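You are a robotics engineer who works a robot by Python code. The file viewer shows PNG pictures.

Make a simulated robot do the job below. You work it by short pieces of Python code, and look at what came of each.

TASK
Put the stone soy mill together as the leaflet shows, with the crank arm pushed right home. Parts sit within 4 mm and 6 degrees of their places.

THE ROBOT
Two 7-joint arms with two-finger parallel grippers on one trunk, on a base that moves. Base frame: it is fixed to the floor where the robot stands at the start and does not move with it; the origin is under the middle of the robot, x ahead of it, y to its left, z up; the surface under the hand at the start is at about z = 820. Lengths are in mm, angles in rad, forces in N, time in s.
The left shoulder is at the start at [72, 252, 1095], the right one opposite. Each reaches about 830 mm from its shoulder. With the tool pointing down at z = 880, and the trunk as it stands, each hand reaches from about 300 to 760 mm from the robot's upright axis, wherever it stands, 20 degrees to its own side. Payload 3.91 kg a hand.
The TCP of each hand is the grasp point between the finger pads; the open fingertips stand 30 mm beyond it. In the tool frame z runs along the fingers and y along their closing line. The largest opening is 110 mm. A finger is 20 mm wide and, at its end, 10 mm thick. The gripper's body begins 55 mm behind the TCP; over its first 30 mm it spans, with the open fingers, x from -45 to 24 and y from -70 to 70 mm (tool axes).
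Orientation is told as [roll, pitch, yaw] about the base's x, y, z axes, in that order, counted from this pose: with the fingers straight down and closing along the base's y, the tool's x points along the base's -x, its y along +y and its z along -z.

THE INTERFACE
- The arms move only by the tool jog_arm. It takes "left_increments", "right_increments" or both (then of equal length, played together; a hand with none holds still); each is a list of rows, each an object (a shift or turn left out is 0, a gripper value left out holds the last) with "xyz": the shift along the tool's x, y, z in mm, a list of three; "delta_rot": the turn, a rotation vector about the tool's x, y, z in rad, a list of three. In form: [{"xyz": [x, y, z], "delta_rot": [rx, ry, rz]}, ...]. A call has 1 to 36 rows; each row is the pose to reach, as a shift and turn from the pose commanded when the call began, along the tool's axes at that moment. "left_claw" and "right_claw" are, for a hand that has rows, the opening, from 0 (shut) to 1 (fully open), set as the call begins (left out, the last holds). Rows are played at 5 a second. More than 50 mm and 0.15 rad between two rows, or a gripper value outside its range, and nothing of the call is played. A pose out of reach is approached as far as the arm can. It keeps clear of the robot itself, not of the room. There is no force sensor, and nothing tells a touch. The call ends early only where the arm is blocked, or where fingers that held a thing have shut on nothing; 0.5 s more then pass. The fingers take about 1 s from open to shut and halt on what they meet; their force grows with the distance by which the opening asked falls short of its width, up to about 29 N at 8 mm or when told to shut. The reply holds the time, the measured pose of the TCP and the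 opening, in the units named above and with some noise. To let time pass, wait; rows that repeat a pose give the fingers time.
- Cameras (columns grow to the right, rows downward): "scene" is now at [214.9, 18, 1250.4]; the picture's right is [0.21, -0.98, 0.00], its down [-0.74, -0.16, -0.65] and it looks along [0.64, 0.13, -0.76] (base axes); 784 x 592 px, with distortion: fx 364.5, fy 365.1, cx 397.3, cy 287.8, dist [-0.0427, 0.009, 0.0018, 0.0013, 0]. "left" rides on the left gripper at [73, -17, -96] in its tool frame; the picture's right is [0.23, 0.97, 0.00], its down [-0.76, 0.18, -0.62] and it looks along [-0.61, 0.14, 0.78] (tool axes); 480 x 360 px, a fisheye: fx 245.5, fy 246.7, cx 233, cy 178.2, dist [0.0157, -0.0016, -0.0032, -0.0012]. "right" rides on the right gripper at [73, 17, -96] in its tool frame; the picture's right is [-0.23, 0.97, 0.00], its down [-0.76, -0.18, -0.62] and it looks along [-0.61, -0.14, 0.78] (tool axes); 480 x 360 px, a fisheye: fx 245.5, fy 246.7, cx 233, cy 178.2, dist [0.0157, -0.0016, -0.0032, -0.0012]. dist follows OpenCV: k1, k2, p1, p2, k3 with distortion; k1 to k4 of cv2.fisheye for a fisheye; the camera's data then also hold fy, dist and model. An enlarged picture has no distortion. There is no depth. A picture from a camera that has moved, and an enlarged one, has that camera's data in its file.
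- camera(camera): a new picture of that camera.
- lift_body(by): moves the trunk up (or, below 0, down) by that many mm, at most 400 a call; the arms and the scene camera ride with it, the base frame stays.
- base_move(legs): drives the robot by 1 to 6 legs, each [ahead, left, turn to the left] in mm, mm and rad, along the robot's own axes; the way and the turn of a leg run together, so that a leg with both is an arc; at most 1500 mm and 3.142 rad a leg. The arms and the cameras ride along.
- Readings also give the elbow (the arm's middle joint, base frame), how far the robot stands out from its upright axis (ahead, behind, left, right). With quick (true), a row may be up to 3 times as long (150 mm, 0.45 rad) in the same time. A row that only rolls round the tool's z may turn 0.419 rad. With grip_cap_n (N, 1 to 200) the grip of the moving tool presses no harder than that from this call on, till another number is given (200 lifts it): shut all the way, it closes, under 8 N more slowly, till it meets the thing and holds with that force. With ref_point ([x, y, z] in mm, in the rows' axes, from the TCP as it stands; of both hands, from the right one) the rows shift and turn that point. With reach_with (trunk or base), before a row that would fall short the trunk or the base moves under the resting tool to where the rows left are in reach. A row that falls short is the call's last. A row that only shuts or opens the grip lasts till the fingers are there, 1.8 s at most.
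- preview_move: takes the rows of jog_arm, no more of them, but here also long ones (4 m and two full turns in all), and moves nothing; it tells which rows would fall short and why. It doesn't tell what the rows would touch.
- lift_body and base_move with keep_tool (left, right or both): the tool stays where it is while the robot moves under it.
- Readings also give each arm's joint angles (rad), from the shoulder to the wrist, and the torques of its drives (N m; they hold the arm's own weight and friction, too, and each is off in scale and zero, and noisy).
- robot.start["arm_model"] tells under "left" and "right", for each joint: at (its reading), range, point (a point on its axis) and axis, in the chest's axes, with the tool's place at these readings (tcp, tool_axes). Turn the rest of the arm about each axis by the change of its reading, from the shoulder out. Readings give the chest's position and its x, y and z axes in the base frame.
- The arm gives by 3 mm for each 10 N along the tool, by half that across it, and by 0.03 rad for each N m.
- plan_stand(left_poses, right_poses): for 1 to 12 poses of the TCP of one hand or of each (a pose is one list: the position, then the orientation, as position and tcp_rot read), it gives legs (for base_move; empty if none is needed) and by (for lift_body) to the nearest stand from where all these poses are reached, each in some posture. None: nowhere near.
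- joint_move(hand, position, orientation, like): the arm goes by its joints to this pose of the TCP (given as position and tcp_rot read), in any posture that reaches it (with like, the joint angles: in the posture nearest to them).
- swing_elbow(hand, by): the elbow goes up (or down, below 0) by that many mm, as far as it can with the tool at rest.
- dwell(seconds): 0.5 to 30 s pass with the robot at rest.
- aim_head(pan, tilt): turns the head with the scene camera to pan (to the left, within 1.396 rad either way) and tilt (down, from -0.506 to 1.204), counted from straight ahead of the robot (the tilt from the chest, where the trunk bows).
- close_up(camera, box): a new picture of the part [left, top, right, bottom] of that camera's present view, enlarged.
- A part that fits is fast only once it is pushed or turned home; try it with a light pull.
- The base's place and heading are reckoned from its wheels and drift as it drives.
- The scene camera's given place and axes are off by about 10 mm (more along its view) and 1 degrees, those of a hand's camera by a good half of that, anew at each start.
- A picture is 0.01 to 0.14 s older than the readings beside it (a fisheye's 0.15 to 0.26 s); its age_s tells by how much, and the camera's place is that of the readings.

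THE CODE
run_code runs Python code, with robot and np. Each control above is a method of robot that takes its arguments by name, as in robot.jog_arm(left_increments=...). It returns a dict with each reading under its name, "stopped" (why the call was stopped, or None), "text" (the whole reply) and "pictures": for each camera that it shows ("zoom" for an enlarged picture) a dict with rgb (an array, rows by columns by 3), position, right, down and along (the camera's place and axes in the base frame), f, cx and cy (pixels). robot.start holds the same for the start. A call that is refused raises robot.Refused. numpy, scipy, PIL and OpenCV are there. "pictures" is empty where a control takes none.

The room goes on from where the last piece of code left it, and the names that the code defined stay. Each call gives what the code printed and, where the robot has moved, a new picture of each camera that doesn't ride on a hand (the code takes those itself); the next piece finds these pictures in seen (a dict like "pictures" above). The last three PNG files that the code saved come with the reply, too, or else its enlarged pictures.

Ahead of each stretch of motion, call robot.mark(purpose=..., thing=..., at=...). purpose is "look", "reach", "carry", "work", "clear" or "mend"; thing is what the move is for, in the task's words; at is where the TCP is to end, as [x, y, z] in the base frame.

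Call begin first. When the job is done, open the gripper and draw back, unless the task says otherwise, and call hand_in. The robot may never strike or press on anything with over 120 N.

Request:
begin()

```text
The code runs in /workdir/runs/start0.
t: 0.0
left_position: [496.5, 298.1, 1129.1]
left_tcp_rot: [0.0, 0.001, 0.0]
left_opening: 109.8
left_joint angles: [-0.065, 2.4, 0.838, 1.635, 2.232, -1.574, 0.632]
left_joint torques: [13.51, 5.68, 6.74, -3.97, 0.04, -0.15, -0.02]
left_elbow: [234.5, 457.9, 1299.3]
right_position: [423.7, -74.0, 1125.9]
right_tcp_rot: [-0.001, 0.0, -0.002]
right_opening: 109.9
right_joint angles: [2.314, 0.368, -1.145, 1.766, -1.246, 2.011, -1.625]
right_joint torques: [17.63, 1.57, 6.04, -1.34, 0.08, -0.06, 0.14]
right_elbow: [380.9, -345.4, 1176.1]
trunk travel left (down, up): [-359.0, 155.0]
robot x, y, heading: [2.0, 0.6, 0.0]
stands out: [547.0, 304.0, 541.0, 416.0]
chest position: [54.9, -1.1, 1106.1]
chest axes: [[0.8648, 0.0, -0.5021], [0.0, 1.0, 0.0], [0.5021, 0.0, 0.8648]]
head pan, tilt: [0.206, 0.859]
at 0 s; pictures: scene
```

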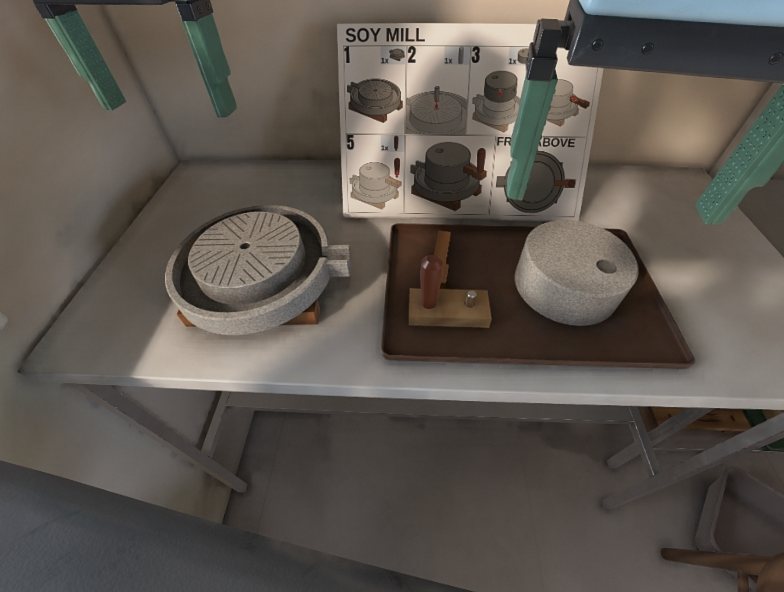

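```python
from PIL import Image
def sv(p,name):
    Image.fromarray(np.asarray(p['rgb']).astype('uint8')).save(name)
r=robot.close_up(camera='scene',box=[330,15,610,225]); print(r['text']); sv(r['pictures']['zoom'],'a.png')
r=robot.close_up(camera='scene',box=[380,200,660,380]); sv(r['pictures']['zoom'],'b.png')
r=robot.close_up(camera='scene',box=[150,180,370,350]); sv(r['pictures']['zoom'],'c.png')
print({k:v for k,v in r['pictures']['zoom'].items() if k!='rgb'})
print(robot.start.keys()); print(robot.start['arm_model'])
```

```text
2.69 times; it has an f, cx and cy of its own
{'position': array([ 214.9,   18. , 1250.4]), 'right': array([ 0.2051, -0.9787,  0.    ]), 'down': array([-0.7404, -0.1551, -0.654 ]), 'along': array([ 0.6401,  0.1341, -0.7565]), 'f': 1240.0, 'cx': 870.1, 'cy': 376.6, 'age_s': 0.028}
dict_keys(['stopped', 'text', 't', 'left_position', 'left_tcp_rot', 'left_opening', 'left_joint angles', 'left_joint torques', 'left_elbow', 'right_position', 'right_tcp_rot', 'right_opening', 'right_joint angles', 'right_joint torques', 'right_elbow', 'trunk travel left (down, up)', 'robot x, y, heading', 'stands out', 'chest position', 'chest axes', 'head pan, tilt', 'pictures', 'arm_model'])
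{'left': {'at': [-0.06528, 2.40018, 0.83776, 1.63537, 2.2321, -1.57429, 0.63129], 'range': [[-1.15192, 2.96706], [-0.40143, 2.56563], [-2.56563, 2.56563], [0.03491, 2.51327], [-2.86234, 2.86234], [-2.00713, 2.00713], [-3.00197, 3.00197]], 'point': [[20.0, 182.0, 0.0], [20.0, 252.0, 0.0], [24.8, 319.4, 73.5], [57.0, 460.3, 258.7], [128.2, 421.4, 321.7], [273.6, 298.0, 407.1], [301.2, 298.0, 359.6]], 'axis': [[0.0, -1.0, 0.0], [0.9979, 0.0, -0.0653], [-0.0481, -0.6753, -0.736], [0.7121, 0.4935, -0.4994], [-0.6959, 0.5905, -0.4087], [-0.5109, -0.807, -0.2961], [-0.5023, 0.0007, 0.8647]], 'slides': [False, False, False, False, False, False, False], 'tcp': [369.0, 297.9, 242.8], 'tool_axes': [[-0.8647, 0.0005, -0.5023], [0.0008, 1.0, -0.0004], [0.5023, -0.0007, -0.8647]]}, 'right': {'at': [2.31466, 0.36844, -1.14494, 1.7654, -1.24564, 2.00992, -1.62473], 'range': [[-1.15192, 2.96706], [-0.40143, 2.56563], [-2.56563, 2.56563], [0.03491, 2.51327], [-2.86234, 2.86234], [-2.00713, 2.00713], [-3.00197, 3.00197]], 'point': [[20.0, -182.0, 0.0], [20.0, -252.0, 0.0], [88.5, -288.0, 63.1], [247.3, -346.3, 226.0], [250.5, -263.2, 286.4], [214.9, -74.5, 368.6], [242.6, -74.5, 321.1]], 'axis': [[0.0, -1.0, 0.0], [0.6771, 0.0, -0.7359], [0.6865, -0.3601, 0.6317], [-0.7261, -0.3853, 0.5695], [-0.1705, 0.9032, 0.3938], [-0.8632, 0.0559, -0.5018], [0.5026, 0.0011, -0.8645]], 'slides': [False, False, False, False, False, False, False], 'tcp': [310.4, -74.3, 204.4], 'tool_axes': [[-0.8645, 0.002, -0.5026], [0.0012, 1.0, 0.0019], [0.5026, 0.0011, -0.8645]]}}
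at 0 s; pictures: a.png, b.png, c.png
```

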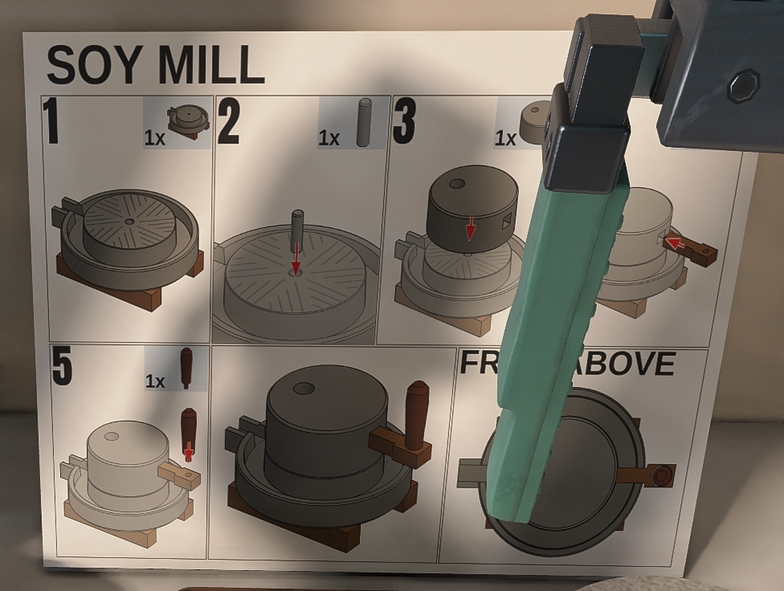

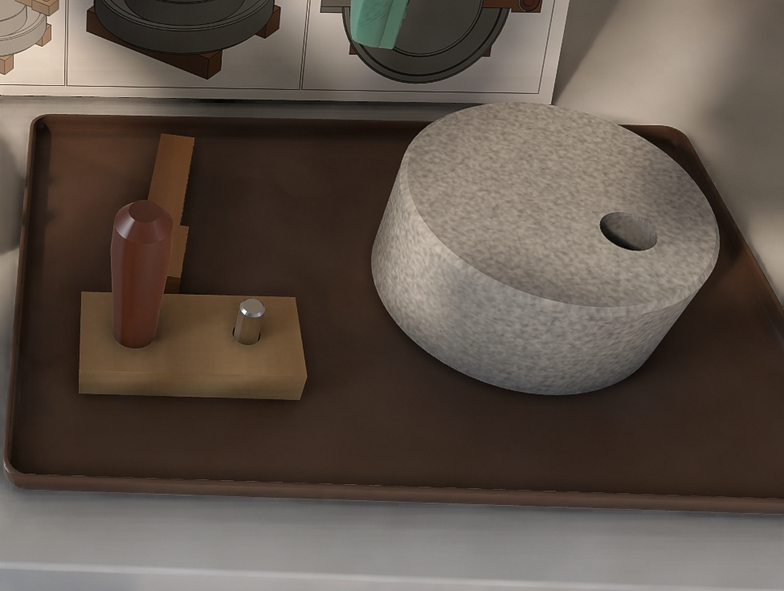

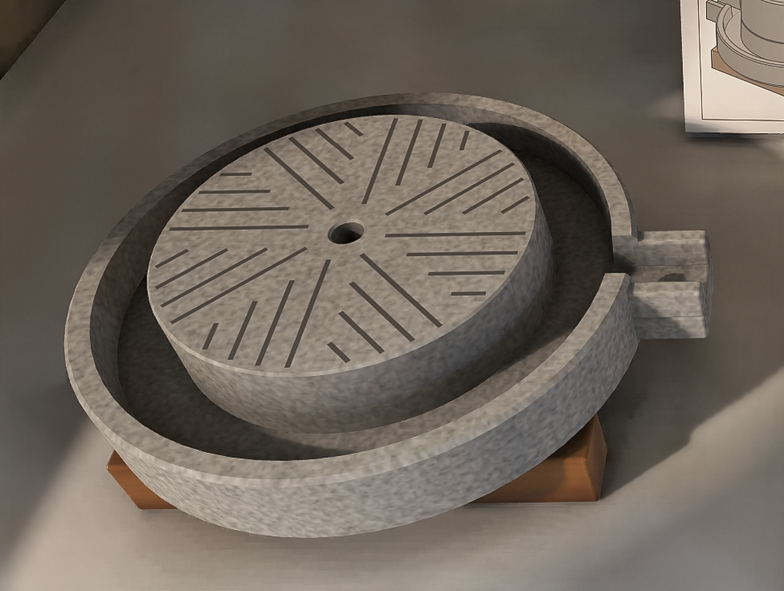

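```python
P={}
for c in ['left','right','scene']:
    r=robot.camera(camera=c); p=r['pictures'][c]; P[c+'0']=p
    print(c,{k:v for k,v in p.items() if k!='rgb'})
    if c!='scene': Image.fromarray(p['rgb']).resize((960,720),Image.LANCZOS).save(c+'.png')
```

```text
left {'position': array([ 423.5,  280.7, 1224.7]), 'right': array([-2.267e-01,  9.740e-01, -7.000e-04]), 'down': array([0.7624, 0.178 , 0.6221]), 'along': array([ 0.6061,  0.1406, -0.7829]), 'f': 245.5, 'cx': 233.0, 'cy': 178.2, 'fy': 246.7, 'dist': array([ 0.0157, -0.0016, -0.0032, -0.0012]), 'model': 'fisheye', 'age_s': 0.203}
right {'position': array([ 352.1,  -57.4, 1223.4]), 'right': array([0.2294, 0.9733, 0.0015]), 'down': array([ 0.7615, -0.1805,  0.6225]), 'along': array([ 0.6062, -0.1417, -0.7826]), 'f': 245.5, 'cx': 233.0, 'cy': 178.2, 'fy': 246.7, 'dist': array([ 0.0157, -0.0016, -0.0032, -0.0012]), 'model': 'fisheye', 'age_s': 0.226}
scene {'position': array([ 214.9,   18. , 1250.4]), 'right': array([ 0.2051, -0.9787,  0.    ]), 'down': array([-0.7404, -0.1551, -0.654 ]), 'along': array([ 0.6401,  0.1341, -0.7565]), 'f': 364.5, 'cx': 397.3, 'cy': 287.8, 'fy': 365.1, 'dist': array([-0.0427,  0.009 ,  0.0018,  0.0013,  0.    ]), 'model': 'radial', 'age_s': 0.028}
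at 0 s; pictures: left.png, right.png
```

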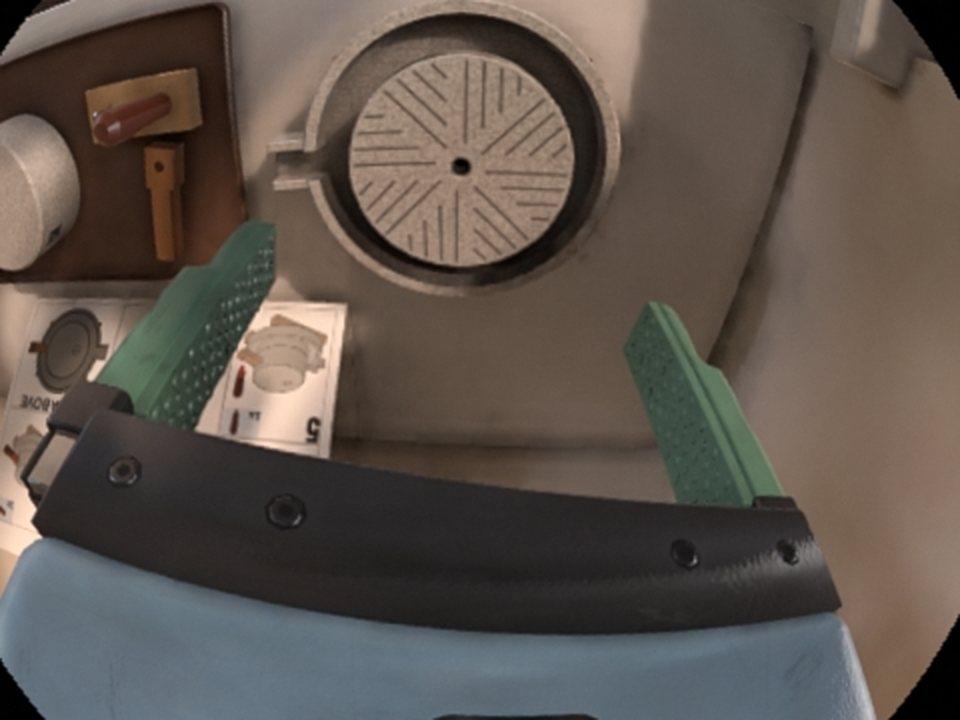

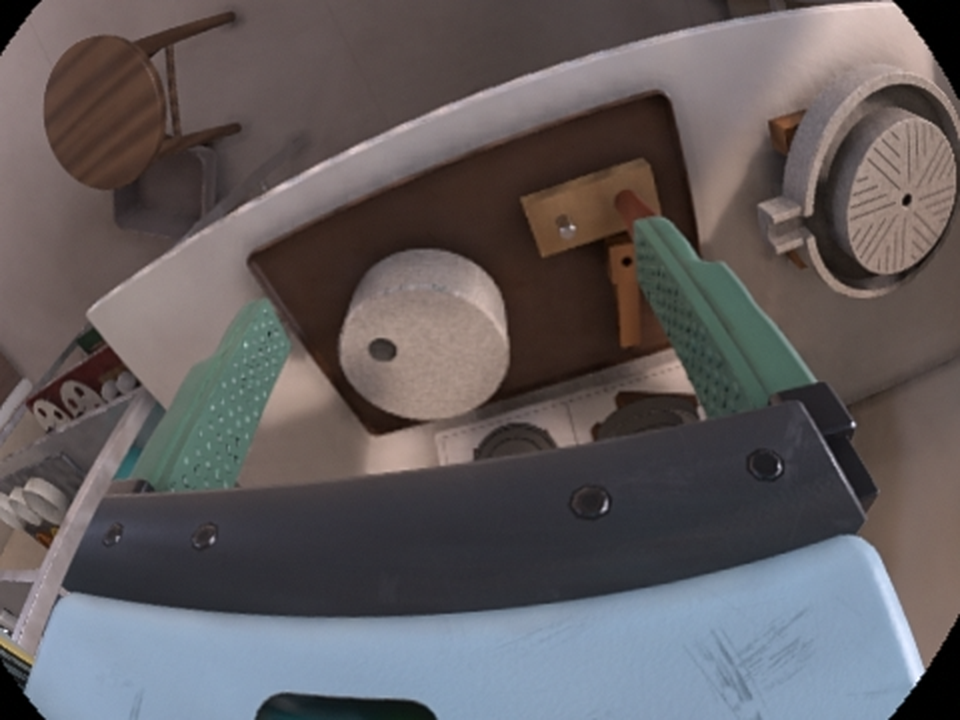

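```python
import cv2
from scipy.spatial.transform import Rotation as Rot
from scipy.optimize import least_squares
np.set_printoptions(precision=2,suppress=True)
def axes(p): return np.array([p['right'],p['down'],p['along']],float)
def K(p): return np.array([[p['f'],0,p['cx']],[0,p.get('fy',p['f']),p['cy']],[0,0,1.]])
def ray(p,uv):
    uv=np.array(uv,float).reshape(-1,1,2)
    m=p.get('model')
    if m=='fisheye': n=cv2.fisheye.undistortPoints(uv,K(p),np.array(p['dist'],float))
    elif m=='radial': n=cv2.undistortPoints(uv,K(p),np.array(p['dist'],float))
    else: n=cv2.undistortPoints(uv,K(p),None)
    n=n.reshape(-1,2); d=np.c_[n,np.ones(len(n))]@axes(p)
    d/=np.linalg.norm(d,axis=1,keepdims=True)
    return d
def proj(p,X):
    X=np.array(X,float).reshape(-1,3); c=(X-p['position'])@axes(p).T
    m=p.get('model'); z=np.zeros(3)
    if m=='fisheye': uv,_=cv2.fisheye.projectPoints(c.reshape(-1,1,3),z,z,K(p),np.array(p['dist'],float))
    elif m=='radial': uv,_=cv2.projectPoints(c,z,z,K(p),np.array(p['dist'],float))
    else: uv,_=cv2.projectPoints(c,z,z,K(p),None)
    return uv.reshape(-1,2)
def onz(p,uv,z):
    d=ray(p,uv); o=np.array(p['position']); return o+d*((z-o[2])/d[:,2])[:,None]
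def tri(obs):
    A=np.zeros((3,3));b=np.zeros(3)
    for p,uv in obs:
        d=ray(p,uv)[0];M=np.eye(3)-np.outer(d,d);A+=M;b+=M@p['position']
    X=np.linalg.solve(A,b)
    return X,[round(float(np.linalg.norm(np.cross(X-p['position'],ray(p,uv)[0]))),1) for p,uv in obs]
def zoom(cam,box,name):
    r=robot.close_up(camera=cam,box=[int(round(b)) for b in box]); p=r['pictures']['zoom']; P[name]=p; sv(p,name+'.png'); return p
zoom('right',[155,110,275,220],'rz_stone')
zoom('right',[245,65,365,185],'rz_block')
zoom('left',[0,20,140,150],'lz_parts')
for n in ['rz_stone','rz_block','lz_parts']: print(P[n]['rgb'].shape,{k:v for k,v in P[n].items() if k!='rgb'})
print('base hole',tri([(P['left0'],(461/2,166/2)),(P['right0'],(906/2,200/2)),(P['scene0'],(244.5,245.5))]))
print('pin top',tri([(P['right0'],(568/2,232/2)),(P['scene0'],(471.5,293.5))]))
print('feed',tri([(P['right0'],(382/2,349/2)),(P['scene0'],(606,266))]))
print('handle top',tri([(P['left0'],(103/2,128/2)),(P['scene0'],(431,259))]))
```

```text
(480, 480, 3) {'position': array([ 352.1,  -57.4, 1223.4]), 'right': array([0.23, 0.97, 0.  ]), 'down': array([ 0.76, -0.18,  0.62]), 'along': array([ 0.61, -0.14, -0.78]), 'f': 933.8, 'cx': 314.4, 'cy': 294.3, 'age_s': 0.226}
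(480, 480, 3) {'position': array([ 352.1,  -57.4, 1223.4]), 'right': array([0.23, 0.97, 0.  ]), 'down': array([ 0.76, -0.18,  0.62]), 'along': array([ 0.61, -0.14, -0.78]), 'f': 807.5, 'cx': -39.7, 'cy': 449.3, 'age_s': 0.226}
(480, 480, 3) {'position': array([ 423.5,  280.7, 1224.7]), 'right': array([-0.23,  0.97, -0.  ]), 'down': array([0.76, 0.18, 0.62]), 'along': array([ 0.61,  0.14, -0.78]), 'f': 237.1, 'cx': 508.3, 'cy': 508.3, 'age_s': 0.203}
base hole (array([516.53, 293.69, 917.62]), [5.9, 5.5, 9.0])
pin top (array([503.88, -15.63, 915.72]), [5.0, 5.0])
feed (array([ 535.85, -154.97,  963.17]), [3.6, 3.6])
handle top (array([516.58,  46.37, 943.34]), [8.9, 8.9])
at 0 s; pictures: rz_stone.png, rz_block.png, lz_parts.png
```

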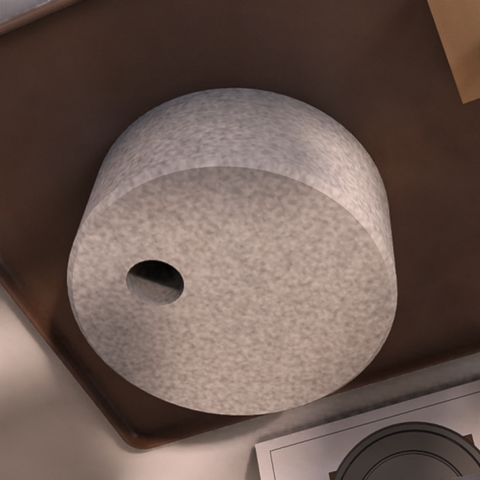

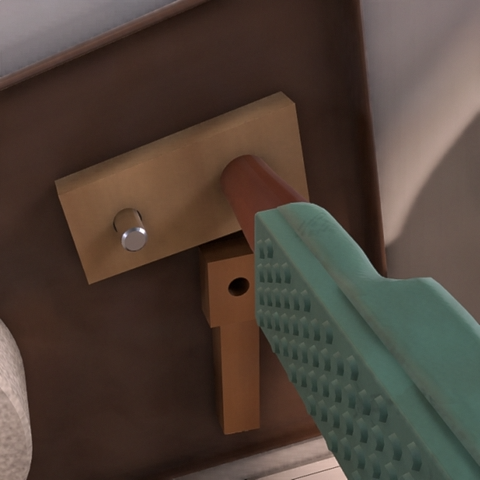

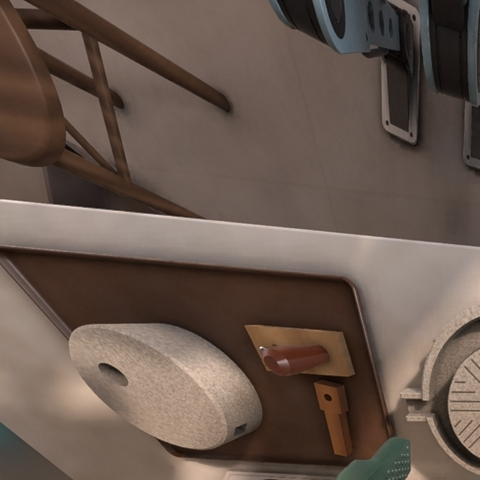

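```python
zoom('scene',[400,130,500,215],'s_l6')
zoom('scene',[465,45,605,140],'s_l3')
zoom('left',[5,145,65,205],'l_above')
```

```text
at 0 s; pictures: s_l6.png, s_l3.png, l_above.png
```

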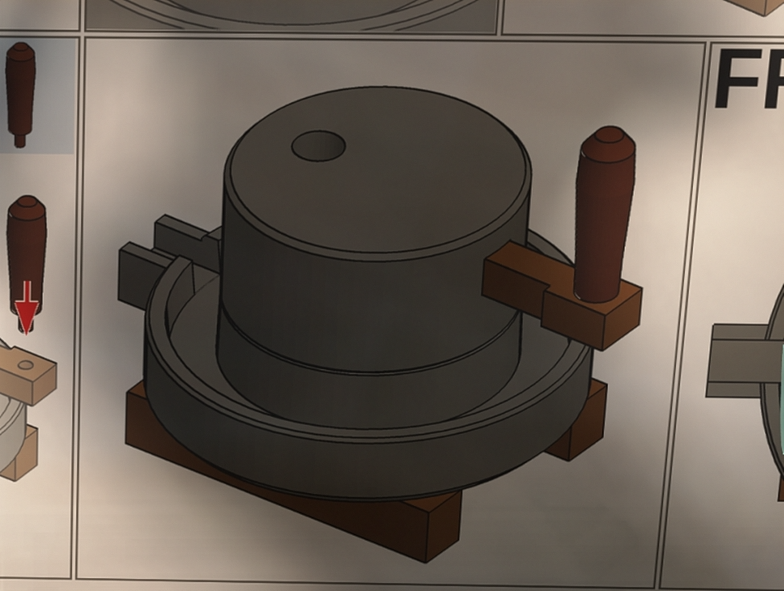

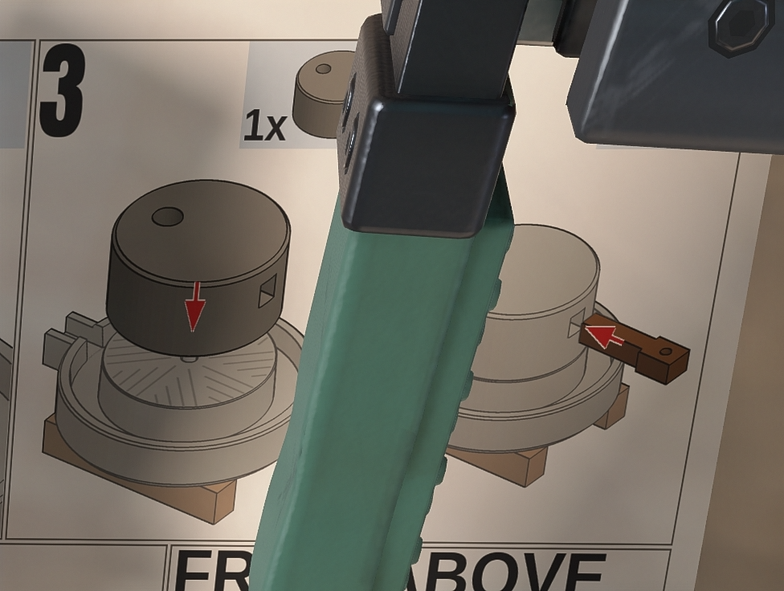

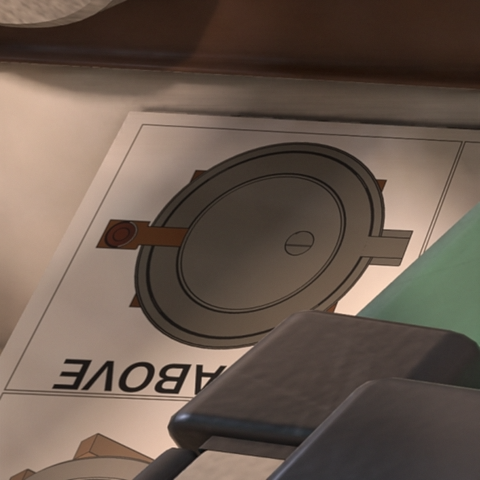

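```python
def up(name,s=2):
    p=P[name]; im=Image.fromarray(p['rgb']); im.resize((im.width*s,im.height*s),Image.BICUBIC).save(name+'.png')
zoom('left',[125,0,315,155],'l_base'); up('l_base')
zoom('right',[372,25,480,155],'r_base'); up('r_base')
zoom('scene',[160,195,360,345],'s_base')
```

```text
at 0 s; pictures: l_base.png, r_base.png, s_base.png
```

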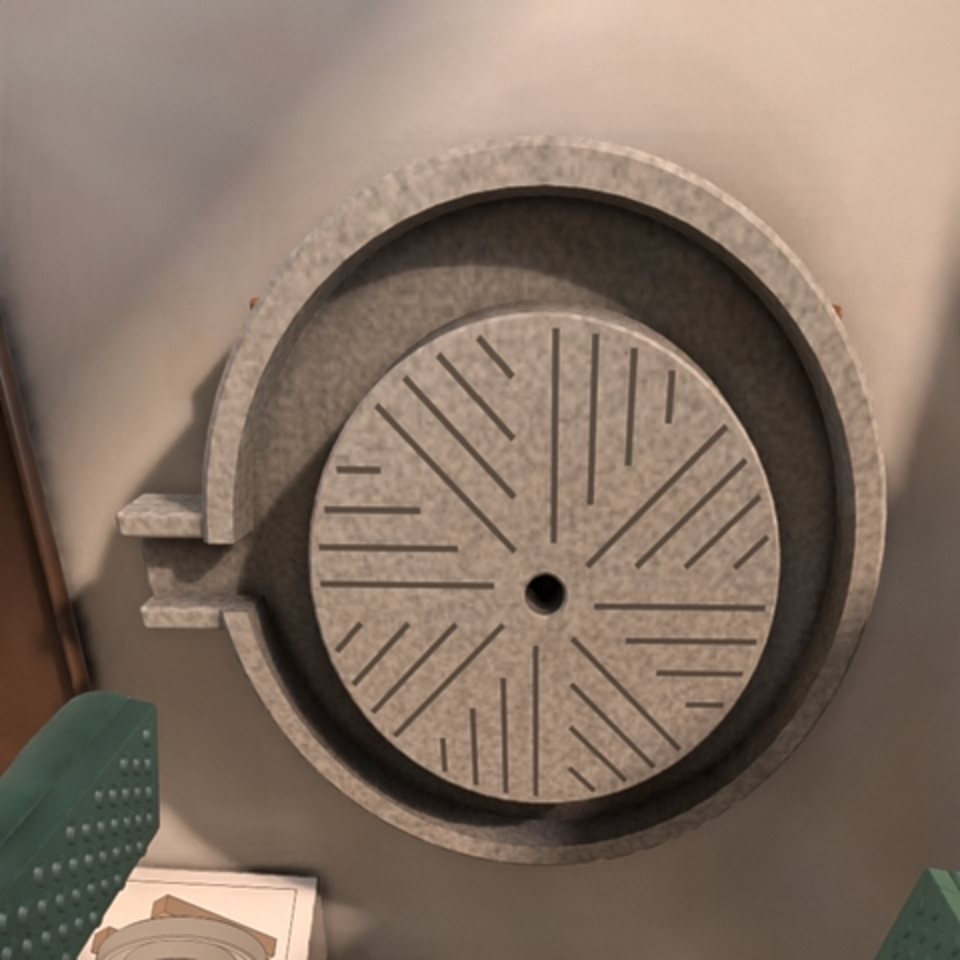

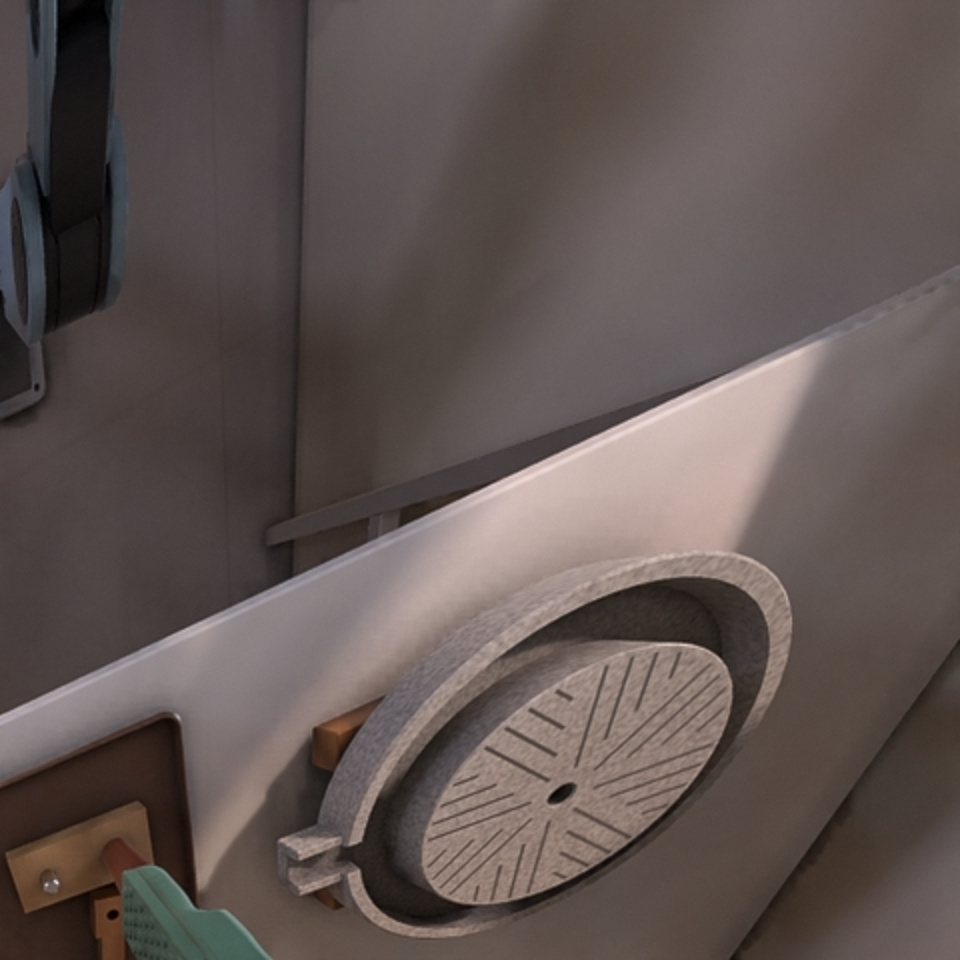

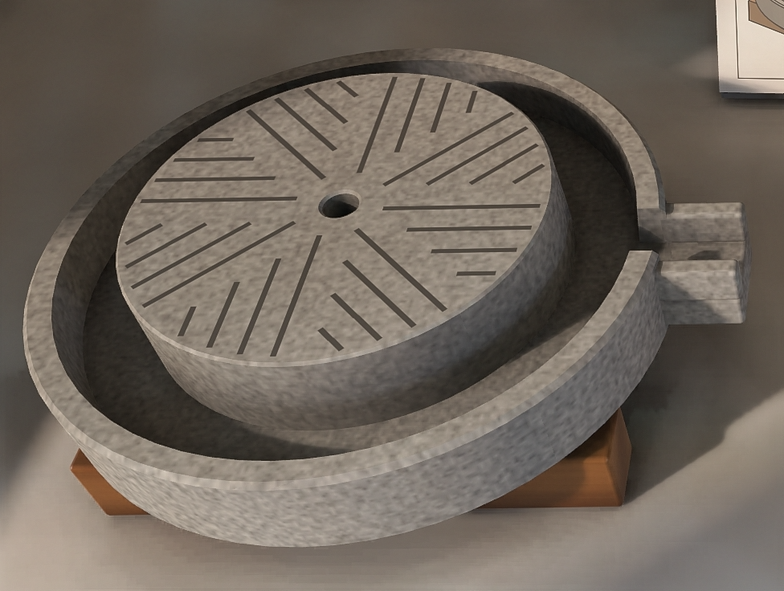

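```python
zoom('left',[35,28,110,138],'l_blk'); up('l_blk')
zoom('right',[250,72,350,180],'r_blk'); up('r_blk')
zoom('scene',[380,222,520,335],'s_blk')
```

```text
at 0 s; pictures: l_blk.png, r_blk.png, s_blk.png
```

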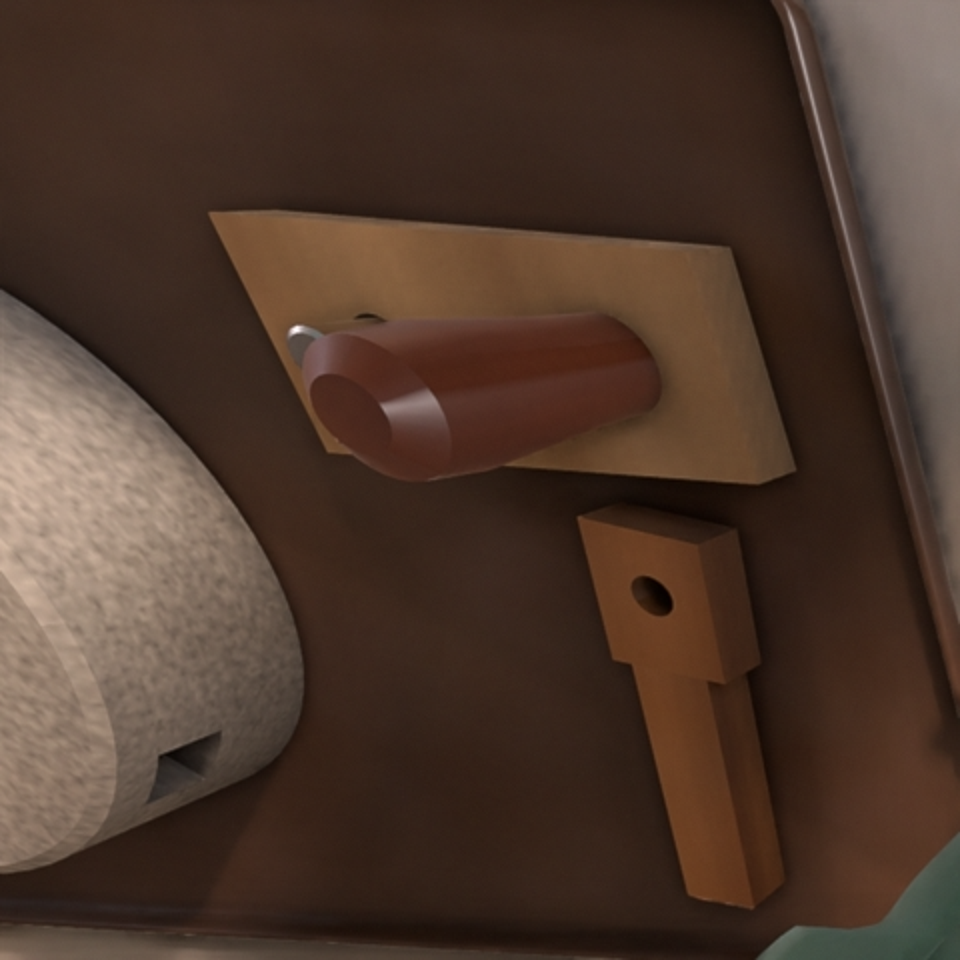

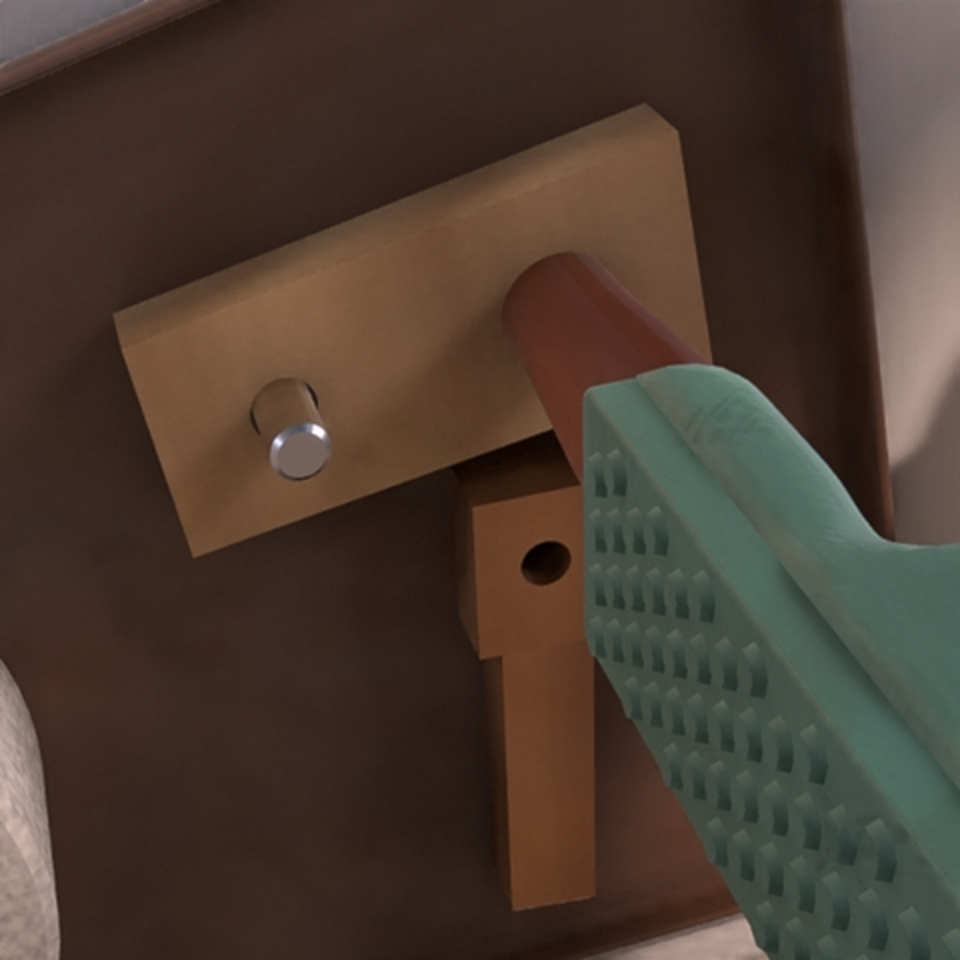

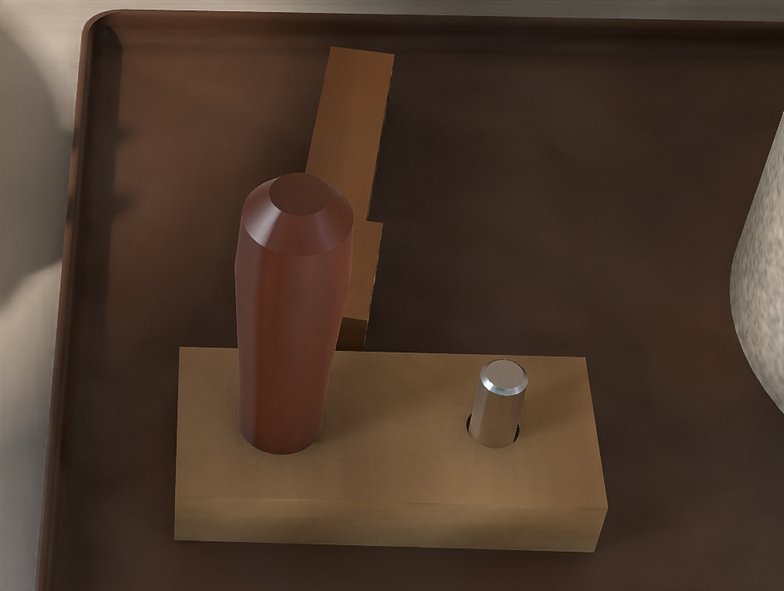

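```python
zoom('scene',[85,60,255,130],'s_lf')
zoom('scene',[485,150,565,215],'s_rf1')
zoom('scene',[680,165,770,235],'s_rf2')
```

```text
at 0 s; pictures: s_lf.png, s_rf1.png, s_rf2.png
```

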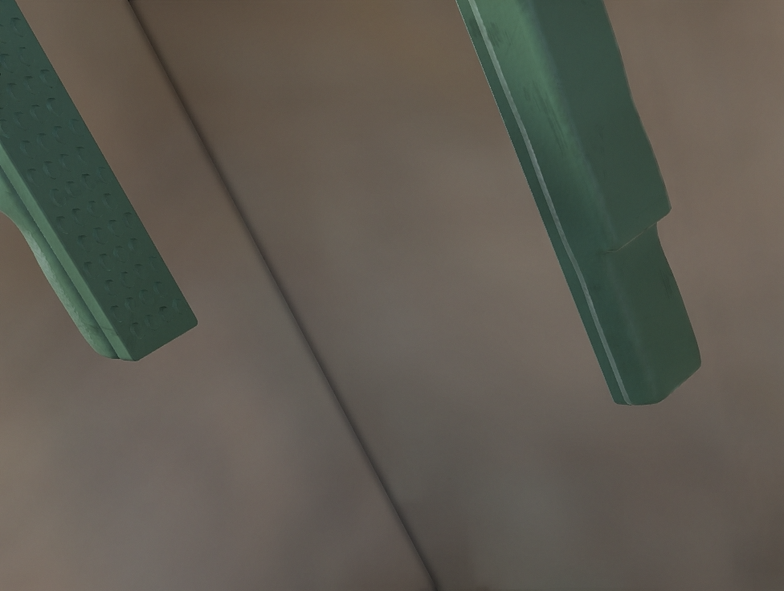

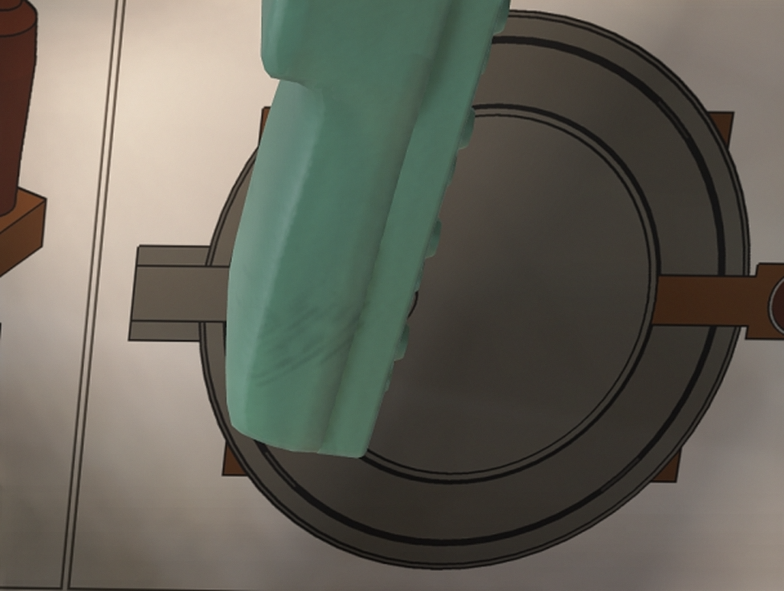

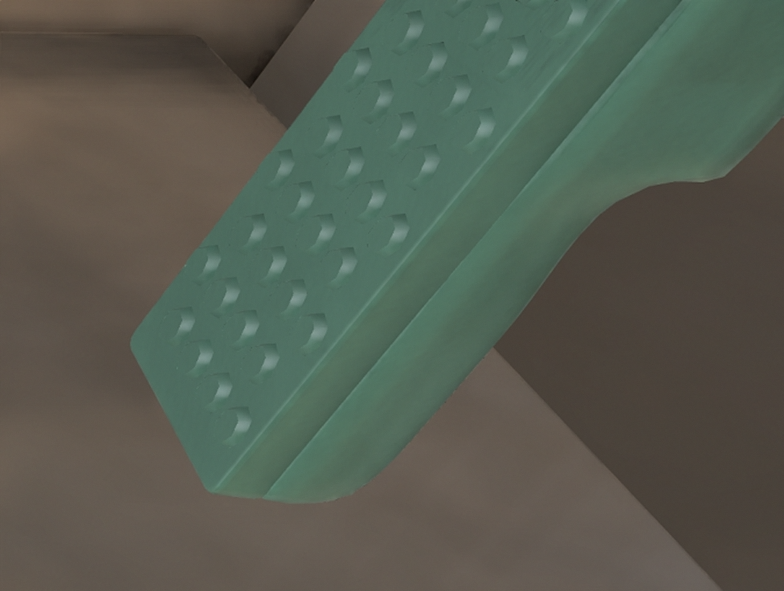

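```python
zoom('left',[95,95,165,165],'l_f1'); zoom('left',[295,135,365,205],'l_f2')
zoom('right',[95,135,165,205],'r_f1'); zoom('right',[295,95,365,165],'r_f2')
im=np.vstack([np.hstack([P['l_f1']['rgb'],P['l_f2']['rgb']]),np.hstack([P['r_f1']['rgb'],P['r_f2']['rgb']])])
import os
for n in ['l_f1','l_f2','r_f1','r_f2']: os.remove(n+'.png')
Image.fromarray(im).save('ff.png')
```

```text
at 0 s; pictures: ff.png
```

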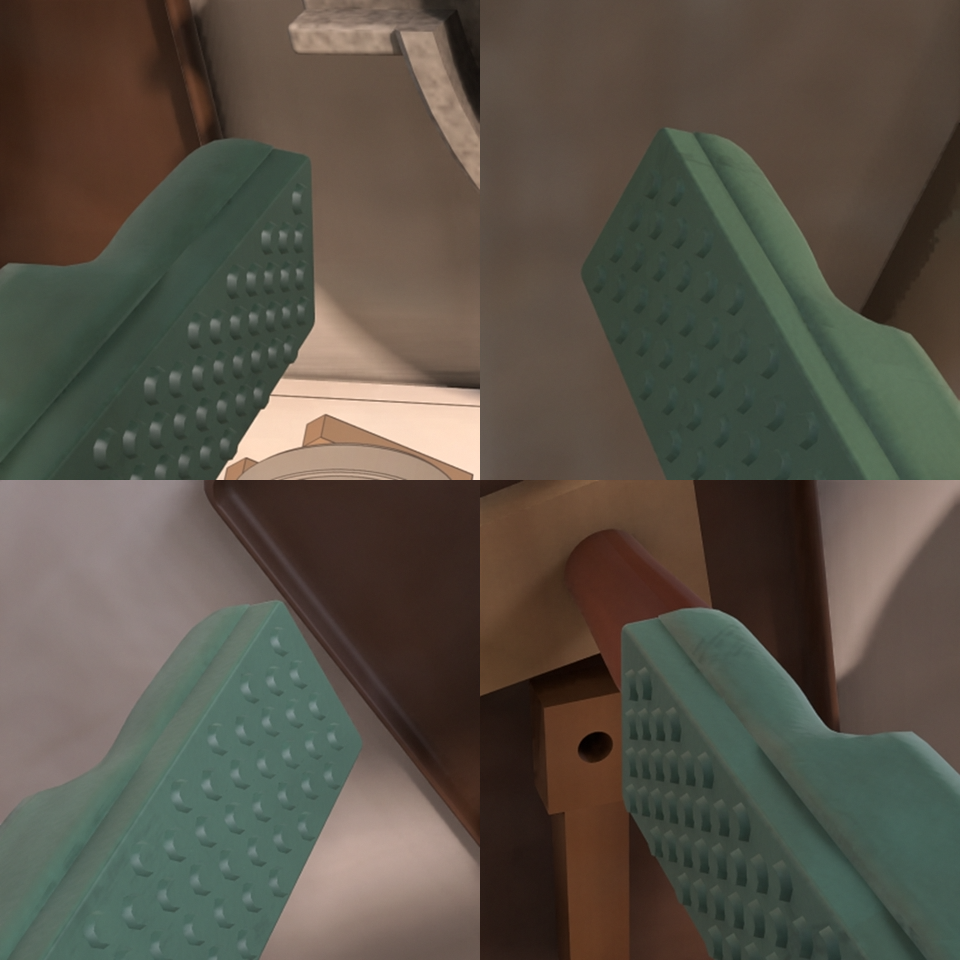

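```python
r=robot.camera(camera='left'); print(r.keys()); print(r['text'])
R0=np.diag([-1.,1,-1])
def Rtool(rpy): return Rot.from_euler('xyz',rpy).as_matrix()@R0
def rpy_of(R): return Rot.from_matrix(R@R0.T).as_euler('xyz')
def ortho(A):
    U,_,V=np.linalg.svd(A); return U@V
# nominal camera mount (tool frame)
CM={}
for h,s in (('left',-1),('right',1)):
    Rt=Rtool(robot.start[h+'_tcp_rot']); p=P[h+'0']
    print(h,(p['position']-robot.start[h+'_position'])@Rt); print(np.array2string(axes(p)@Rt,precision=4))
for i in range(3):
    p=robot.camera(camera='right')['pictures']['right']; print(p['position'],np.array2string(p['along'],precision=4))
```

```text
dict_keys(['stopped', 'text', 'taken', 'pictures'])
taken
left [ 73.1  -17.4  -95.53]
[[ 0.2267  0.974   0.0009]
 [-0.7618  0.178  -0.6229]
 [-0.6069  0.1406  0.7823]]
right [ 71.63  16.36 -97.52]
[[-0.2275  0.9738 -0.0025]
 [-0.7619 -0.1796 -0.6223]
 [-0.6065 -0.1397  0.7827]]
[ 352.1  -57.4 1223.4] [ 0.6062 -0.1417 -0.7826]
[ 352.1  -57.4 1223.4] [ 0.6062 -0.1417 -0.7826]
[ 352.1  -57.4 1223.4] [ 0.6062 -0.1417 -0.7826]
at 0 s; pictures: none, as the robot has not moved
```

```python
CAM={}   # picture name -> (camera id, stand id)
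for n in P:
    CAM[n]=({'l':'left','r':'right','s':'scene'}[n[0]],0)
OBS=[]   # (pic, point, uv, sigma px)
def ob(pic,s=1,sig=1.0,**pts):
    for k,uv in pts.items():
        OBS.append((pic,k,(np.array(uv,float)+0.5)/s-0.5,sig))
ob('s_blk',1,1.5,BNR=(607,507),BFR=(585,357),BFL=(179.5,347),BNL=(175,496),bNR=(594,551),bNL=(175,540),pin=(505,373.5),han=(298,194),cNR=(367,319),cFR=(382,223),tR=(393,54),tL=(331,47))
ob('l_blk',2,1,BNR=(209,212),BFR=(327,452),BFL=(757,485),bNL=(730,247),bFL=(796,469),han=(351,414),ch=(652,596),cNR=(578,517),cFR=(611,660),tR=(688,895),tL=(752,909))
ob('r_blk',2,1,BNR=(123,348),BFR=(193,557),BNL=(679,131),bNR=(113,314),bNL=(645,103),pin=(300,454),ch=(546,563),cNR=(473,505),cFR=(480,658),tR=(513,910),tL=(595,896))
ob('s_base',1,1.2,hole=(339.5,205.5),g1i=(384,209),g1o=(540,205),g2i=(296,198.5),g2o=(142,201),g3i=(319,236),g3o=(273,356),g4i=(360,172),g4o=(394,78))
ob('l_base',2,0.7,hole=(545,594),g1i=(493,586),g1o=(321,584),g2i=(595,606),g2o=(765,608),g3i=(554,542),g3o=(556,329),g4i=(536,646),g4o=(535,795))
ob('r_base',2,0.7,hole=(561,794),g3i=(577,767),g3o=(607,667),g4i=(549,820),g4o=(527,896))
OBS=[o for o in OBS if o[1]!='bFL']
# finger corners: (pic, hand, stand, sx, sy, uv)
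FO=[('l_f1','left',0,1,-1,(311,155)),('l_f1','left',0,-1,-1,(315,325)),('l_f2','left',0,1,1,(185,127)),('l_f2','left',0,-1,1,(100,274)),
('r_f1','right',0,1,-1,(279,119)),('r_f1','right',0,-1,-1,(363,263)),('r_f2','right',0,1,1,(141,145)),('r_f2','right',0,-1,1,(143,322)),
('s_lf','left',0,1,1,(135,361)),('s_lf','left',0,-1,1,(199,323)),('s_lf','left',0,1,-1,(615,403)),
('s_rf1','right',0,1,1,(364,458)),('s_rf2','right',0,1,-1,(209,492)),('s_rf2','right',0,-1,-1,(130,343))]
MP={'left':np.array([73,-17,-96.]),'right':np.array([73,17,-96.])}
MA={'left':ortho(np.array([[0.2271,0.974,0],[-0.7618,0.178,-0.6226],[-0.6067,0.141,0.7825]])),'right':ortho(np.array([[-0.2271,0.974,0],[-0.7618,-0.178,-0.6226],[-0.6067,-0.141,0.7825]]))}
def tool_from_cam(h,p):
    R=ortho(axes(p)).T@MA[h]; return p['position']-R@MP[h],R
TP={('left',0):tool_from_cam('left',P['left0'])+(110.,),('right',0):tool_from_cam('right',P['right0'])+(110.,)}
LEVEL=[['BNR','BFR','BFL','BNL'],['bNR','bNL'],['ch','cNR','cFR','tR','tL'],['hole','g1i','g1o','g2i','g2o','g3i','g3o','g4i','g4o']]
VERT=[('BNR','bNR'),('BNL','bNL')]
COR={c:np.zeros(6) for c in ('left','right','scene')}
def fix(p,c):
    A=ortho(axes(p)); q=dict(p); q['position']=p['position']+c[:3]@A
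    A2=Rot.from_rotvec(c[3:]/1000).as_matrix().T@A
    q['right'],q['down'],q['along']=A2; return q
def C(n): return fix(P[n],COR[CAM[n][0]])
X={}
def BA(verbose=True):
    names=sorted({o[1] for o in OBS})
    for k in names:
        if k not in X:
            oo=[(C(o[0]),o[2]) for o in OBS if o[1]==k]
            X[k]=tri(oo)[0] if len(oo)>1 else onz(oo[0][0],oo[0][1],880)[0]
    cams=list(COR); nc=6*len(cams)
    pics=sorted({o[0] for o in OBS}|{f[0] for f in FO})
    byp={n:[o for o in OBS if o[0]==n] for n in pics}
    def res(v,det=False):
        cor={c:v[6*i:6*i+6] for i,c in enumerate(cams)}; fw,fy,fh=v[nc:nc+3]
        Xs=dict(zip(names,v[nc+3:].reshape(-1,3))); out=[];D={}
        Q={n:fix(P[n],cor[CAM[n][0]]) for n in pics}
        for n in pics:
            if byp[n]:
                e=proj(Q[n],[Xs[o[1]] for o in byp[n]])-np.array([o[2] for o in byp[n]])
                out.append((e/np.array([o[3] for o in byp[n]])[:,None]).ravel()); D[n]={o[1]:x for o,x in zip(byp[n],e)}
        for n,h,st,sx,sy,uv in FO:
            t,R,op=TP[(h,st)]; W=t+R@np.array([sx*fw,sy*(op/2+fy),fh])
            e=proj(Q[n],W)[0]-uv; mm=np.linalg.norm(W-Q[n]['position'])/Q[n]['f']
            out.append(e*mm/(0.6 if CAM[n][0].startswith('scene') else 0.3)); D.setdefault(n,{})[(sx,sy)]=e*mm
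        for c in cams: out.append(cor[c]/(np.array([7,7,10,12,12,12]) if c.startswith('scene') else np.array([4,4,5,7,7,7])))
        out.append([(fw-10)/1,fy/0.7,(fh-30)/0.5])
        for L in LEVEL:
            z=np.array([Xs[k][2] for k in L if k in Xs]); out.append((z-z.mean())/0.1)
        for a,b in VERT: out.append((Xs[a][:2]-Xs[b][:2])/0.15)
        return D if det else np.concatenate([np.ravel(o) for o in out])
    v0=np.r_[np.concatenate([COR[c] for c in cams]),10,0,30,np.concatenate([X[k] for k in names])]
    s=least_squares(res,v0,loss='soft_l1',f_scale=2)
    cov=np.linalg.pinv(s.jac.T@s.jac); sd=np.sqrt(np.diag(cov))
    for i,c in enumerate(cams): COR[c]=s.x[6*i:6*i+6]; print(c,COR[c],sd[6*i:6*i+6])
    print('finger',s.x[nc:nc+3],'cost',s.cost,len(s.fun))
    for i,k in enumerate(names):
        X[k]=s.x[nc+3+3*i:nc+6+3*i]
        if verbose: print(k,X[k],sd[nc+3+3*i:nc+6+3*i])
    for n,d in res(s.x,True).items():
        k=max(d,key=lambda k:np.linalg.norm(d[k])); print(n,'rms %.2f'%np.sqrt(np.mean([x@x for x in d.values()])),'worst',k,d[k])
BA()
```

```text
left [ 1.18 -0.35  4.33  0.07 -2.06 -2.37] [0.43 0.61 0.73 3.62 2.49 1.48]
right [ 6.55  0.67  3.92  1.82 -6.64 -7.28] [0.32 0.58 0.73 3.25 1.56 1.27]
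scene [ -3.51  11.08   2.58 -11.53  -5.25   6.6 ] [0.96 0.92 0.61 2.91 2.12 1.15]
finger [ 9.74  0.57 29.91] cost 15.341220934354386 185
BFL [538.11  74.26 844.32] [1.28 0.42 1.48]
BFR [555.93 -34.23 844.33] [1.37 0.44 1.49]
BNL [488.73  66.24 844.33] [1.1  0.37 1.48]
BNR [506.74 -42.12 844.33] [1.2  0.38 1.49]
bNL [488.75  66.2  824.42] [1.11 0.36 1.5 ]
bNR [506.76 -42.17 824.43] [1.2  0.39 1.51]
cFR [595.38  25.37 844.29] [1.37 0.42 1.43]
cNR [557.59  25.5  844.28] [1.24 0.39 1.43]
ch [574.52  40.38 844.28] [1.3  0.45 1.43]
g1i [519.22 282.9  904.39] [0.86 0.57 0.9 ]
g1o [531.4  229.45 904.4 ] [0.9 0.5 0.9]
g2i [517.91 316.05 904.4 ] [0.86 0.64 0.9 ]
g2o [506.03 369.44 904.39] [0.84 0.76 0.9 ]
g3i [502.02 298.94 904.4 ] [0.82 0.58 0.9 ]
g3o [448.71 287.03 904.4 ] [0.73 0.53 0.9 ]
g4i [534.9  300.17 904.4 ] [0.91 0.6  0.9 ]
g4o [588.25 311.88 904.39] [1.1  0.68 0.9 ]
han [518.01  44.31 929.12] [0.95 0.39 1.09]
hole [517.86 299.3  904.38] [0.86 0.59 0.9 ]
pin [526.71 -11.64 866.74] [1.44 0.38 1.94]
tL [669.39  50.14 844.28] [1.67 0.49 1.43]
tR [669.39  30.53 844.28] [1.68 0.49 1.43]
l_base rms 0.24 worst hole [-0.33 -0.21]
l_blk rms 0.37 worst cFR [ 0.61 -0.24]
r_base rms 0.80 worst g4o [ 0.3  -1.29]
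r_blk rms 0.49 worst cNR [0.06 0.78]
s_base rms 0.60 worst g4i [-0.67  0.81]
s_blk rms 0.81 worst tL [-0.11 -1.44]
l_f1 rms 0.07 worst (1, -1) [ 0.01 -0.07]
l_f2 rms 0.18 worst (-1, 1) [0.16 0.07]
r_f1 rms 0.07 worst (1, -1) [ 0.01 -0.09]
r_f2 rms 0.12 worst (1, 1) [0.1  0.11]
s_lf rms 0.35 worst (1, -1) [-0.12  0.58]
s_rf1 rms 0.41 worst (1, 1) [ 0.31 -0.26]
s_rf2 rms 0.39 worst (-1, -1) [-0.18 -0.43]
at 0 s; pictures: none, as the robot has not moved
```

```python
zoom('scene',[500,212,655,330],'s_st')
zoom('left',[0,50,60,140],'l_st'); up('l_st')
zoom('right',[162,117,262,217],'r_st'); up('r_st')
for n in ['s_st','l_st','r_st']: CAM[n]=({'l':'left','r':'right','s':'scene'}[n[0]],0)
```

```text
at 0 s; pictures: s_st.png, l_st.png, r_st.png
```

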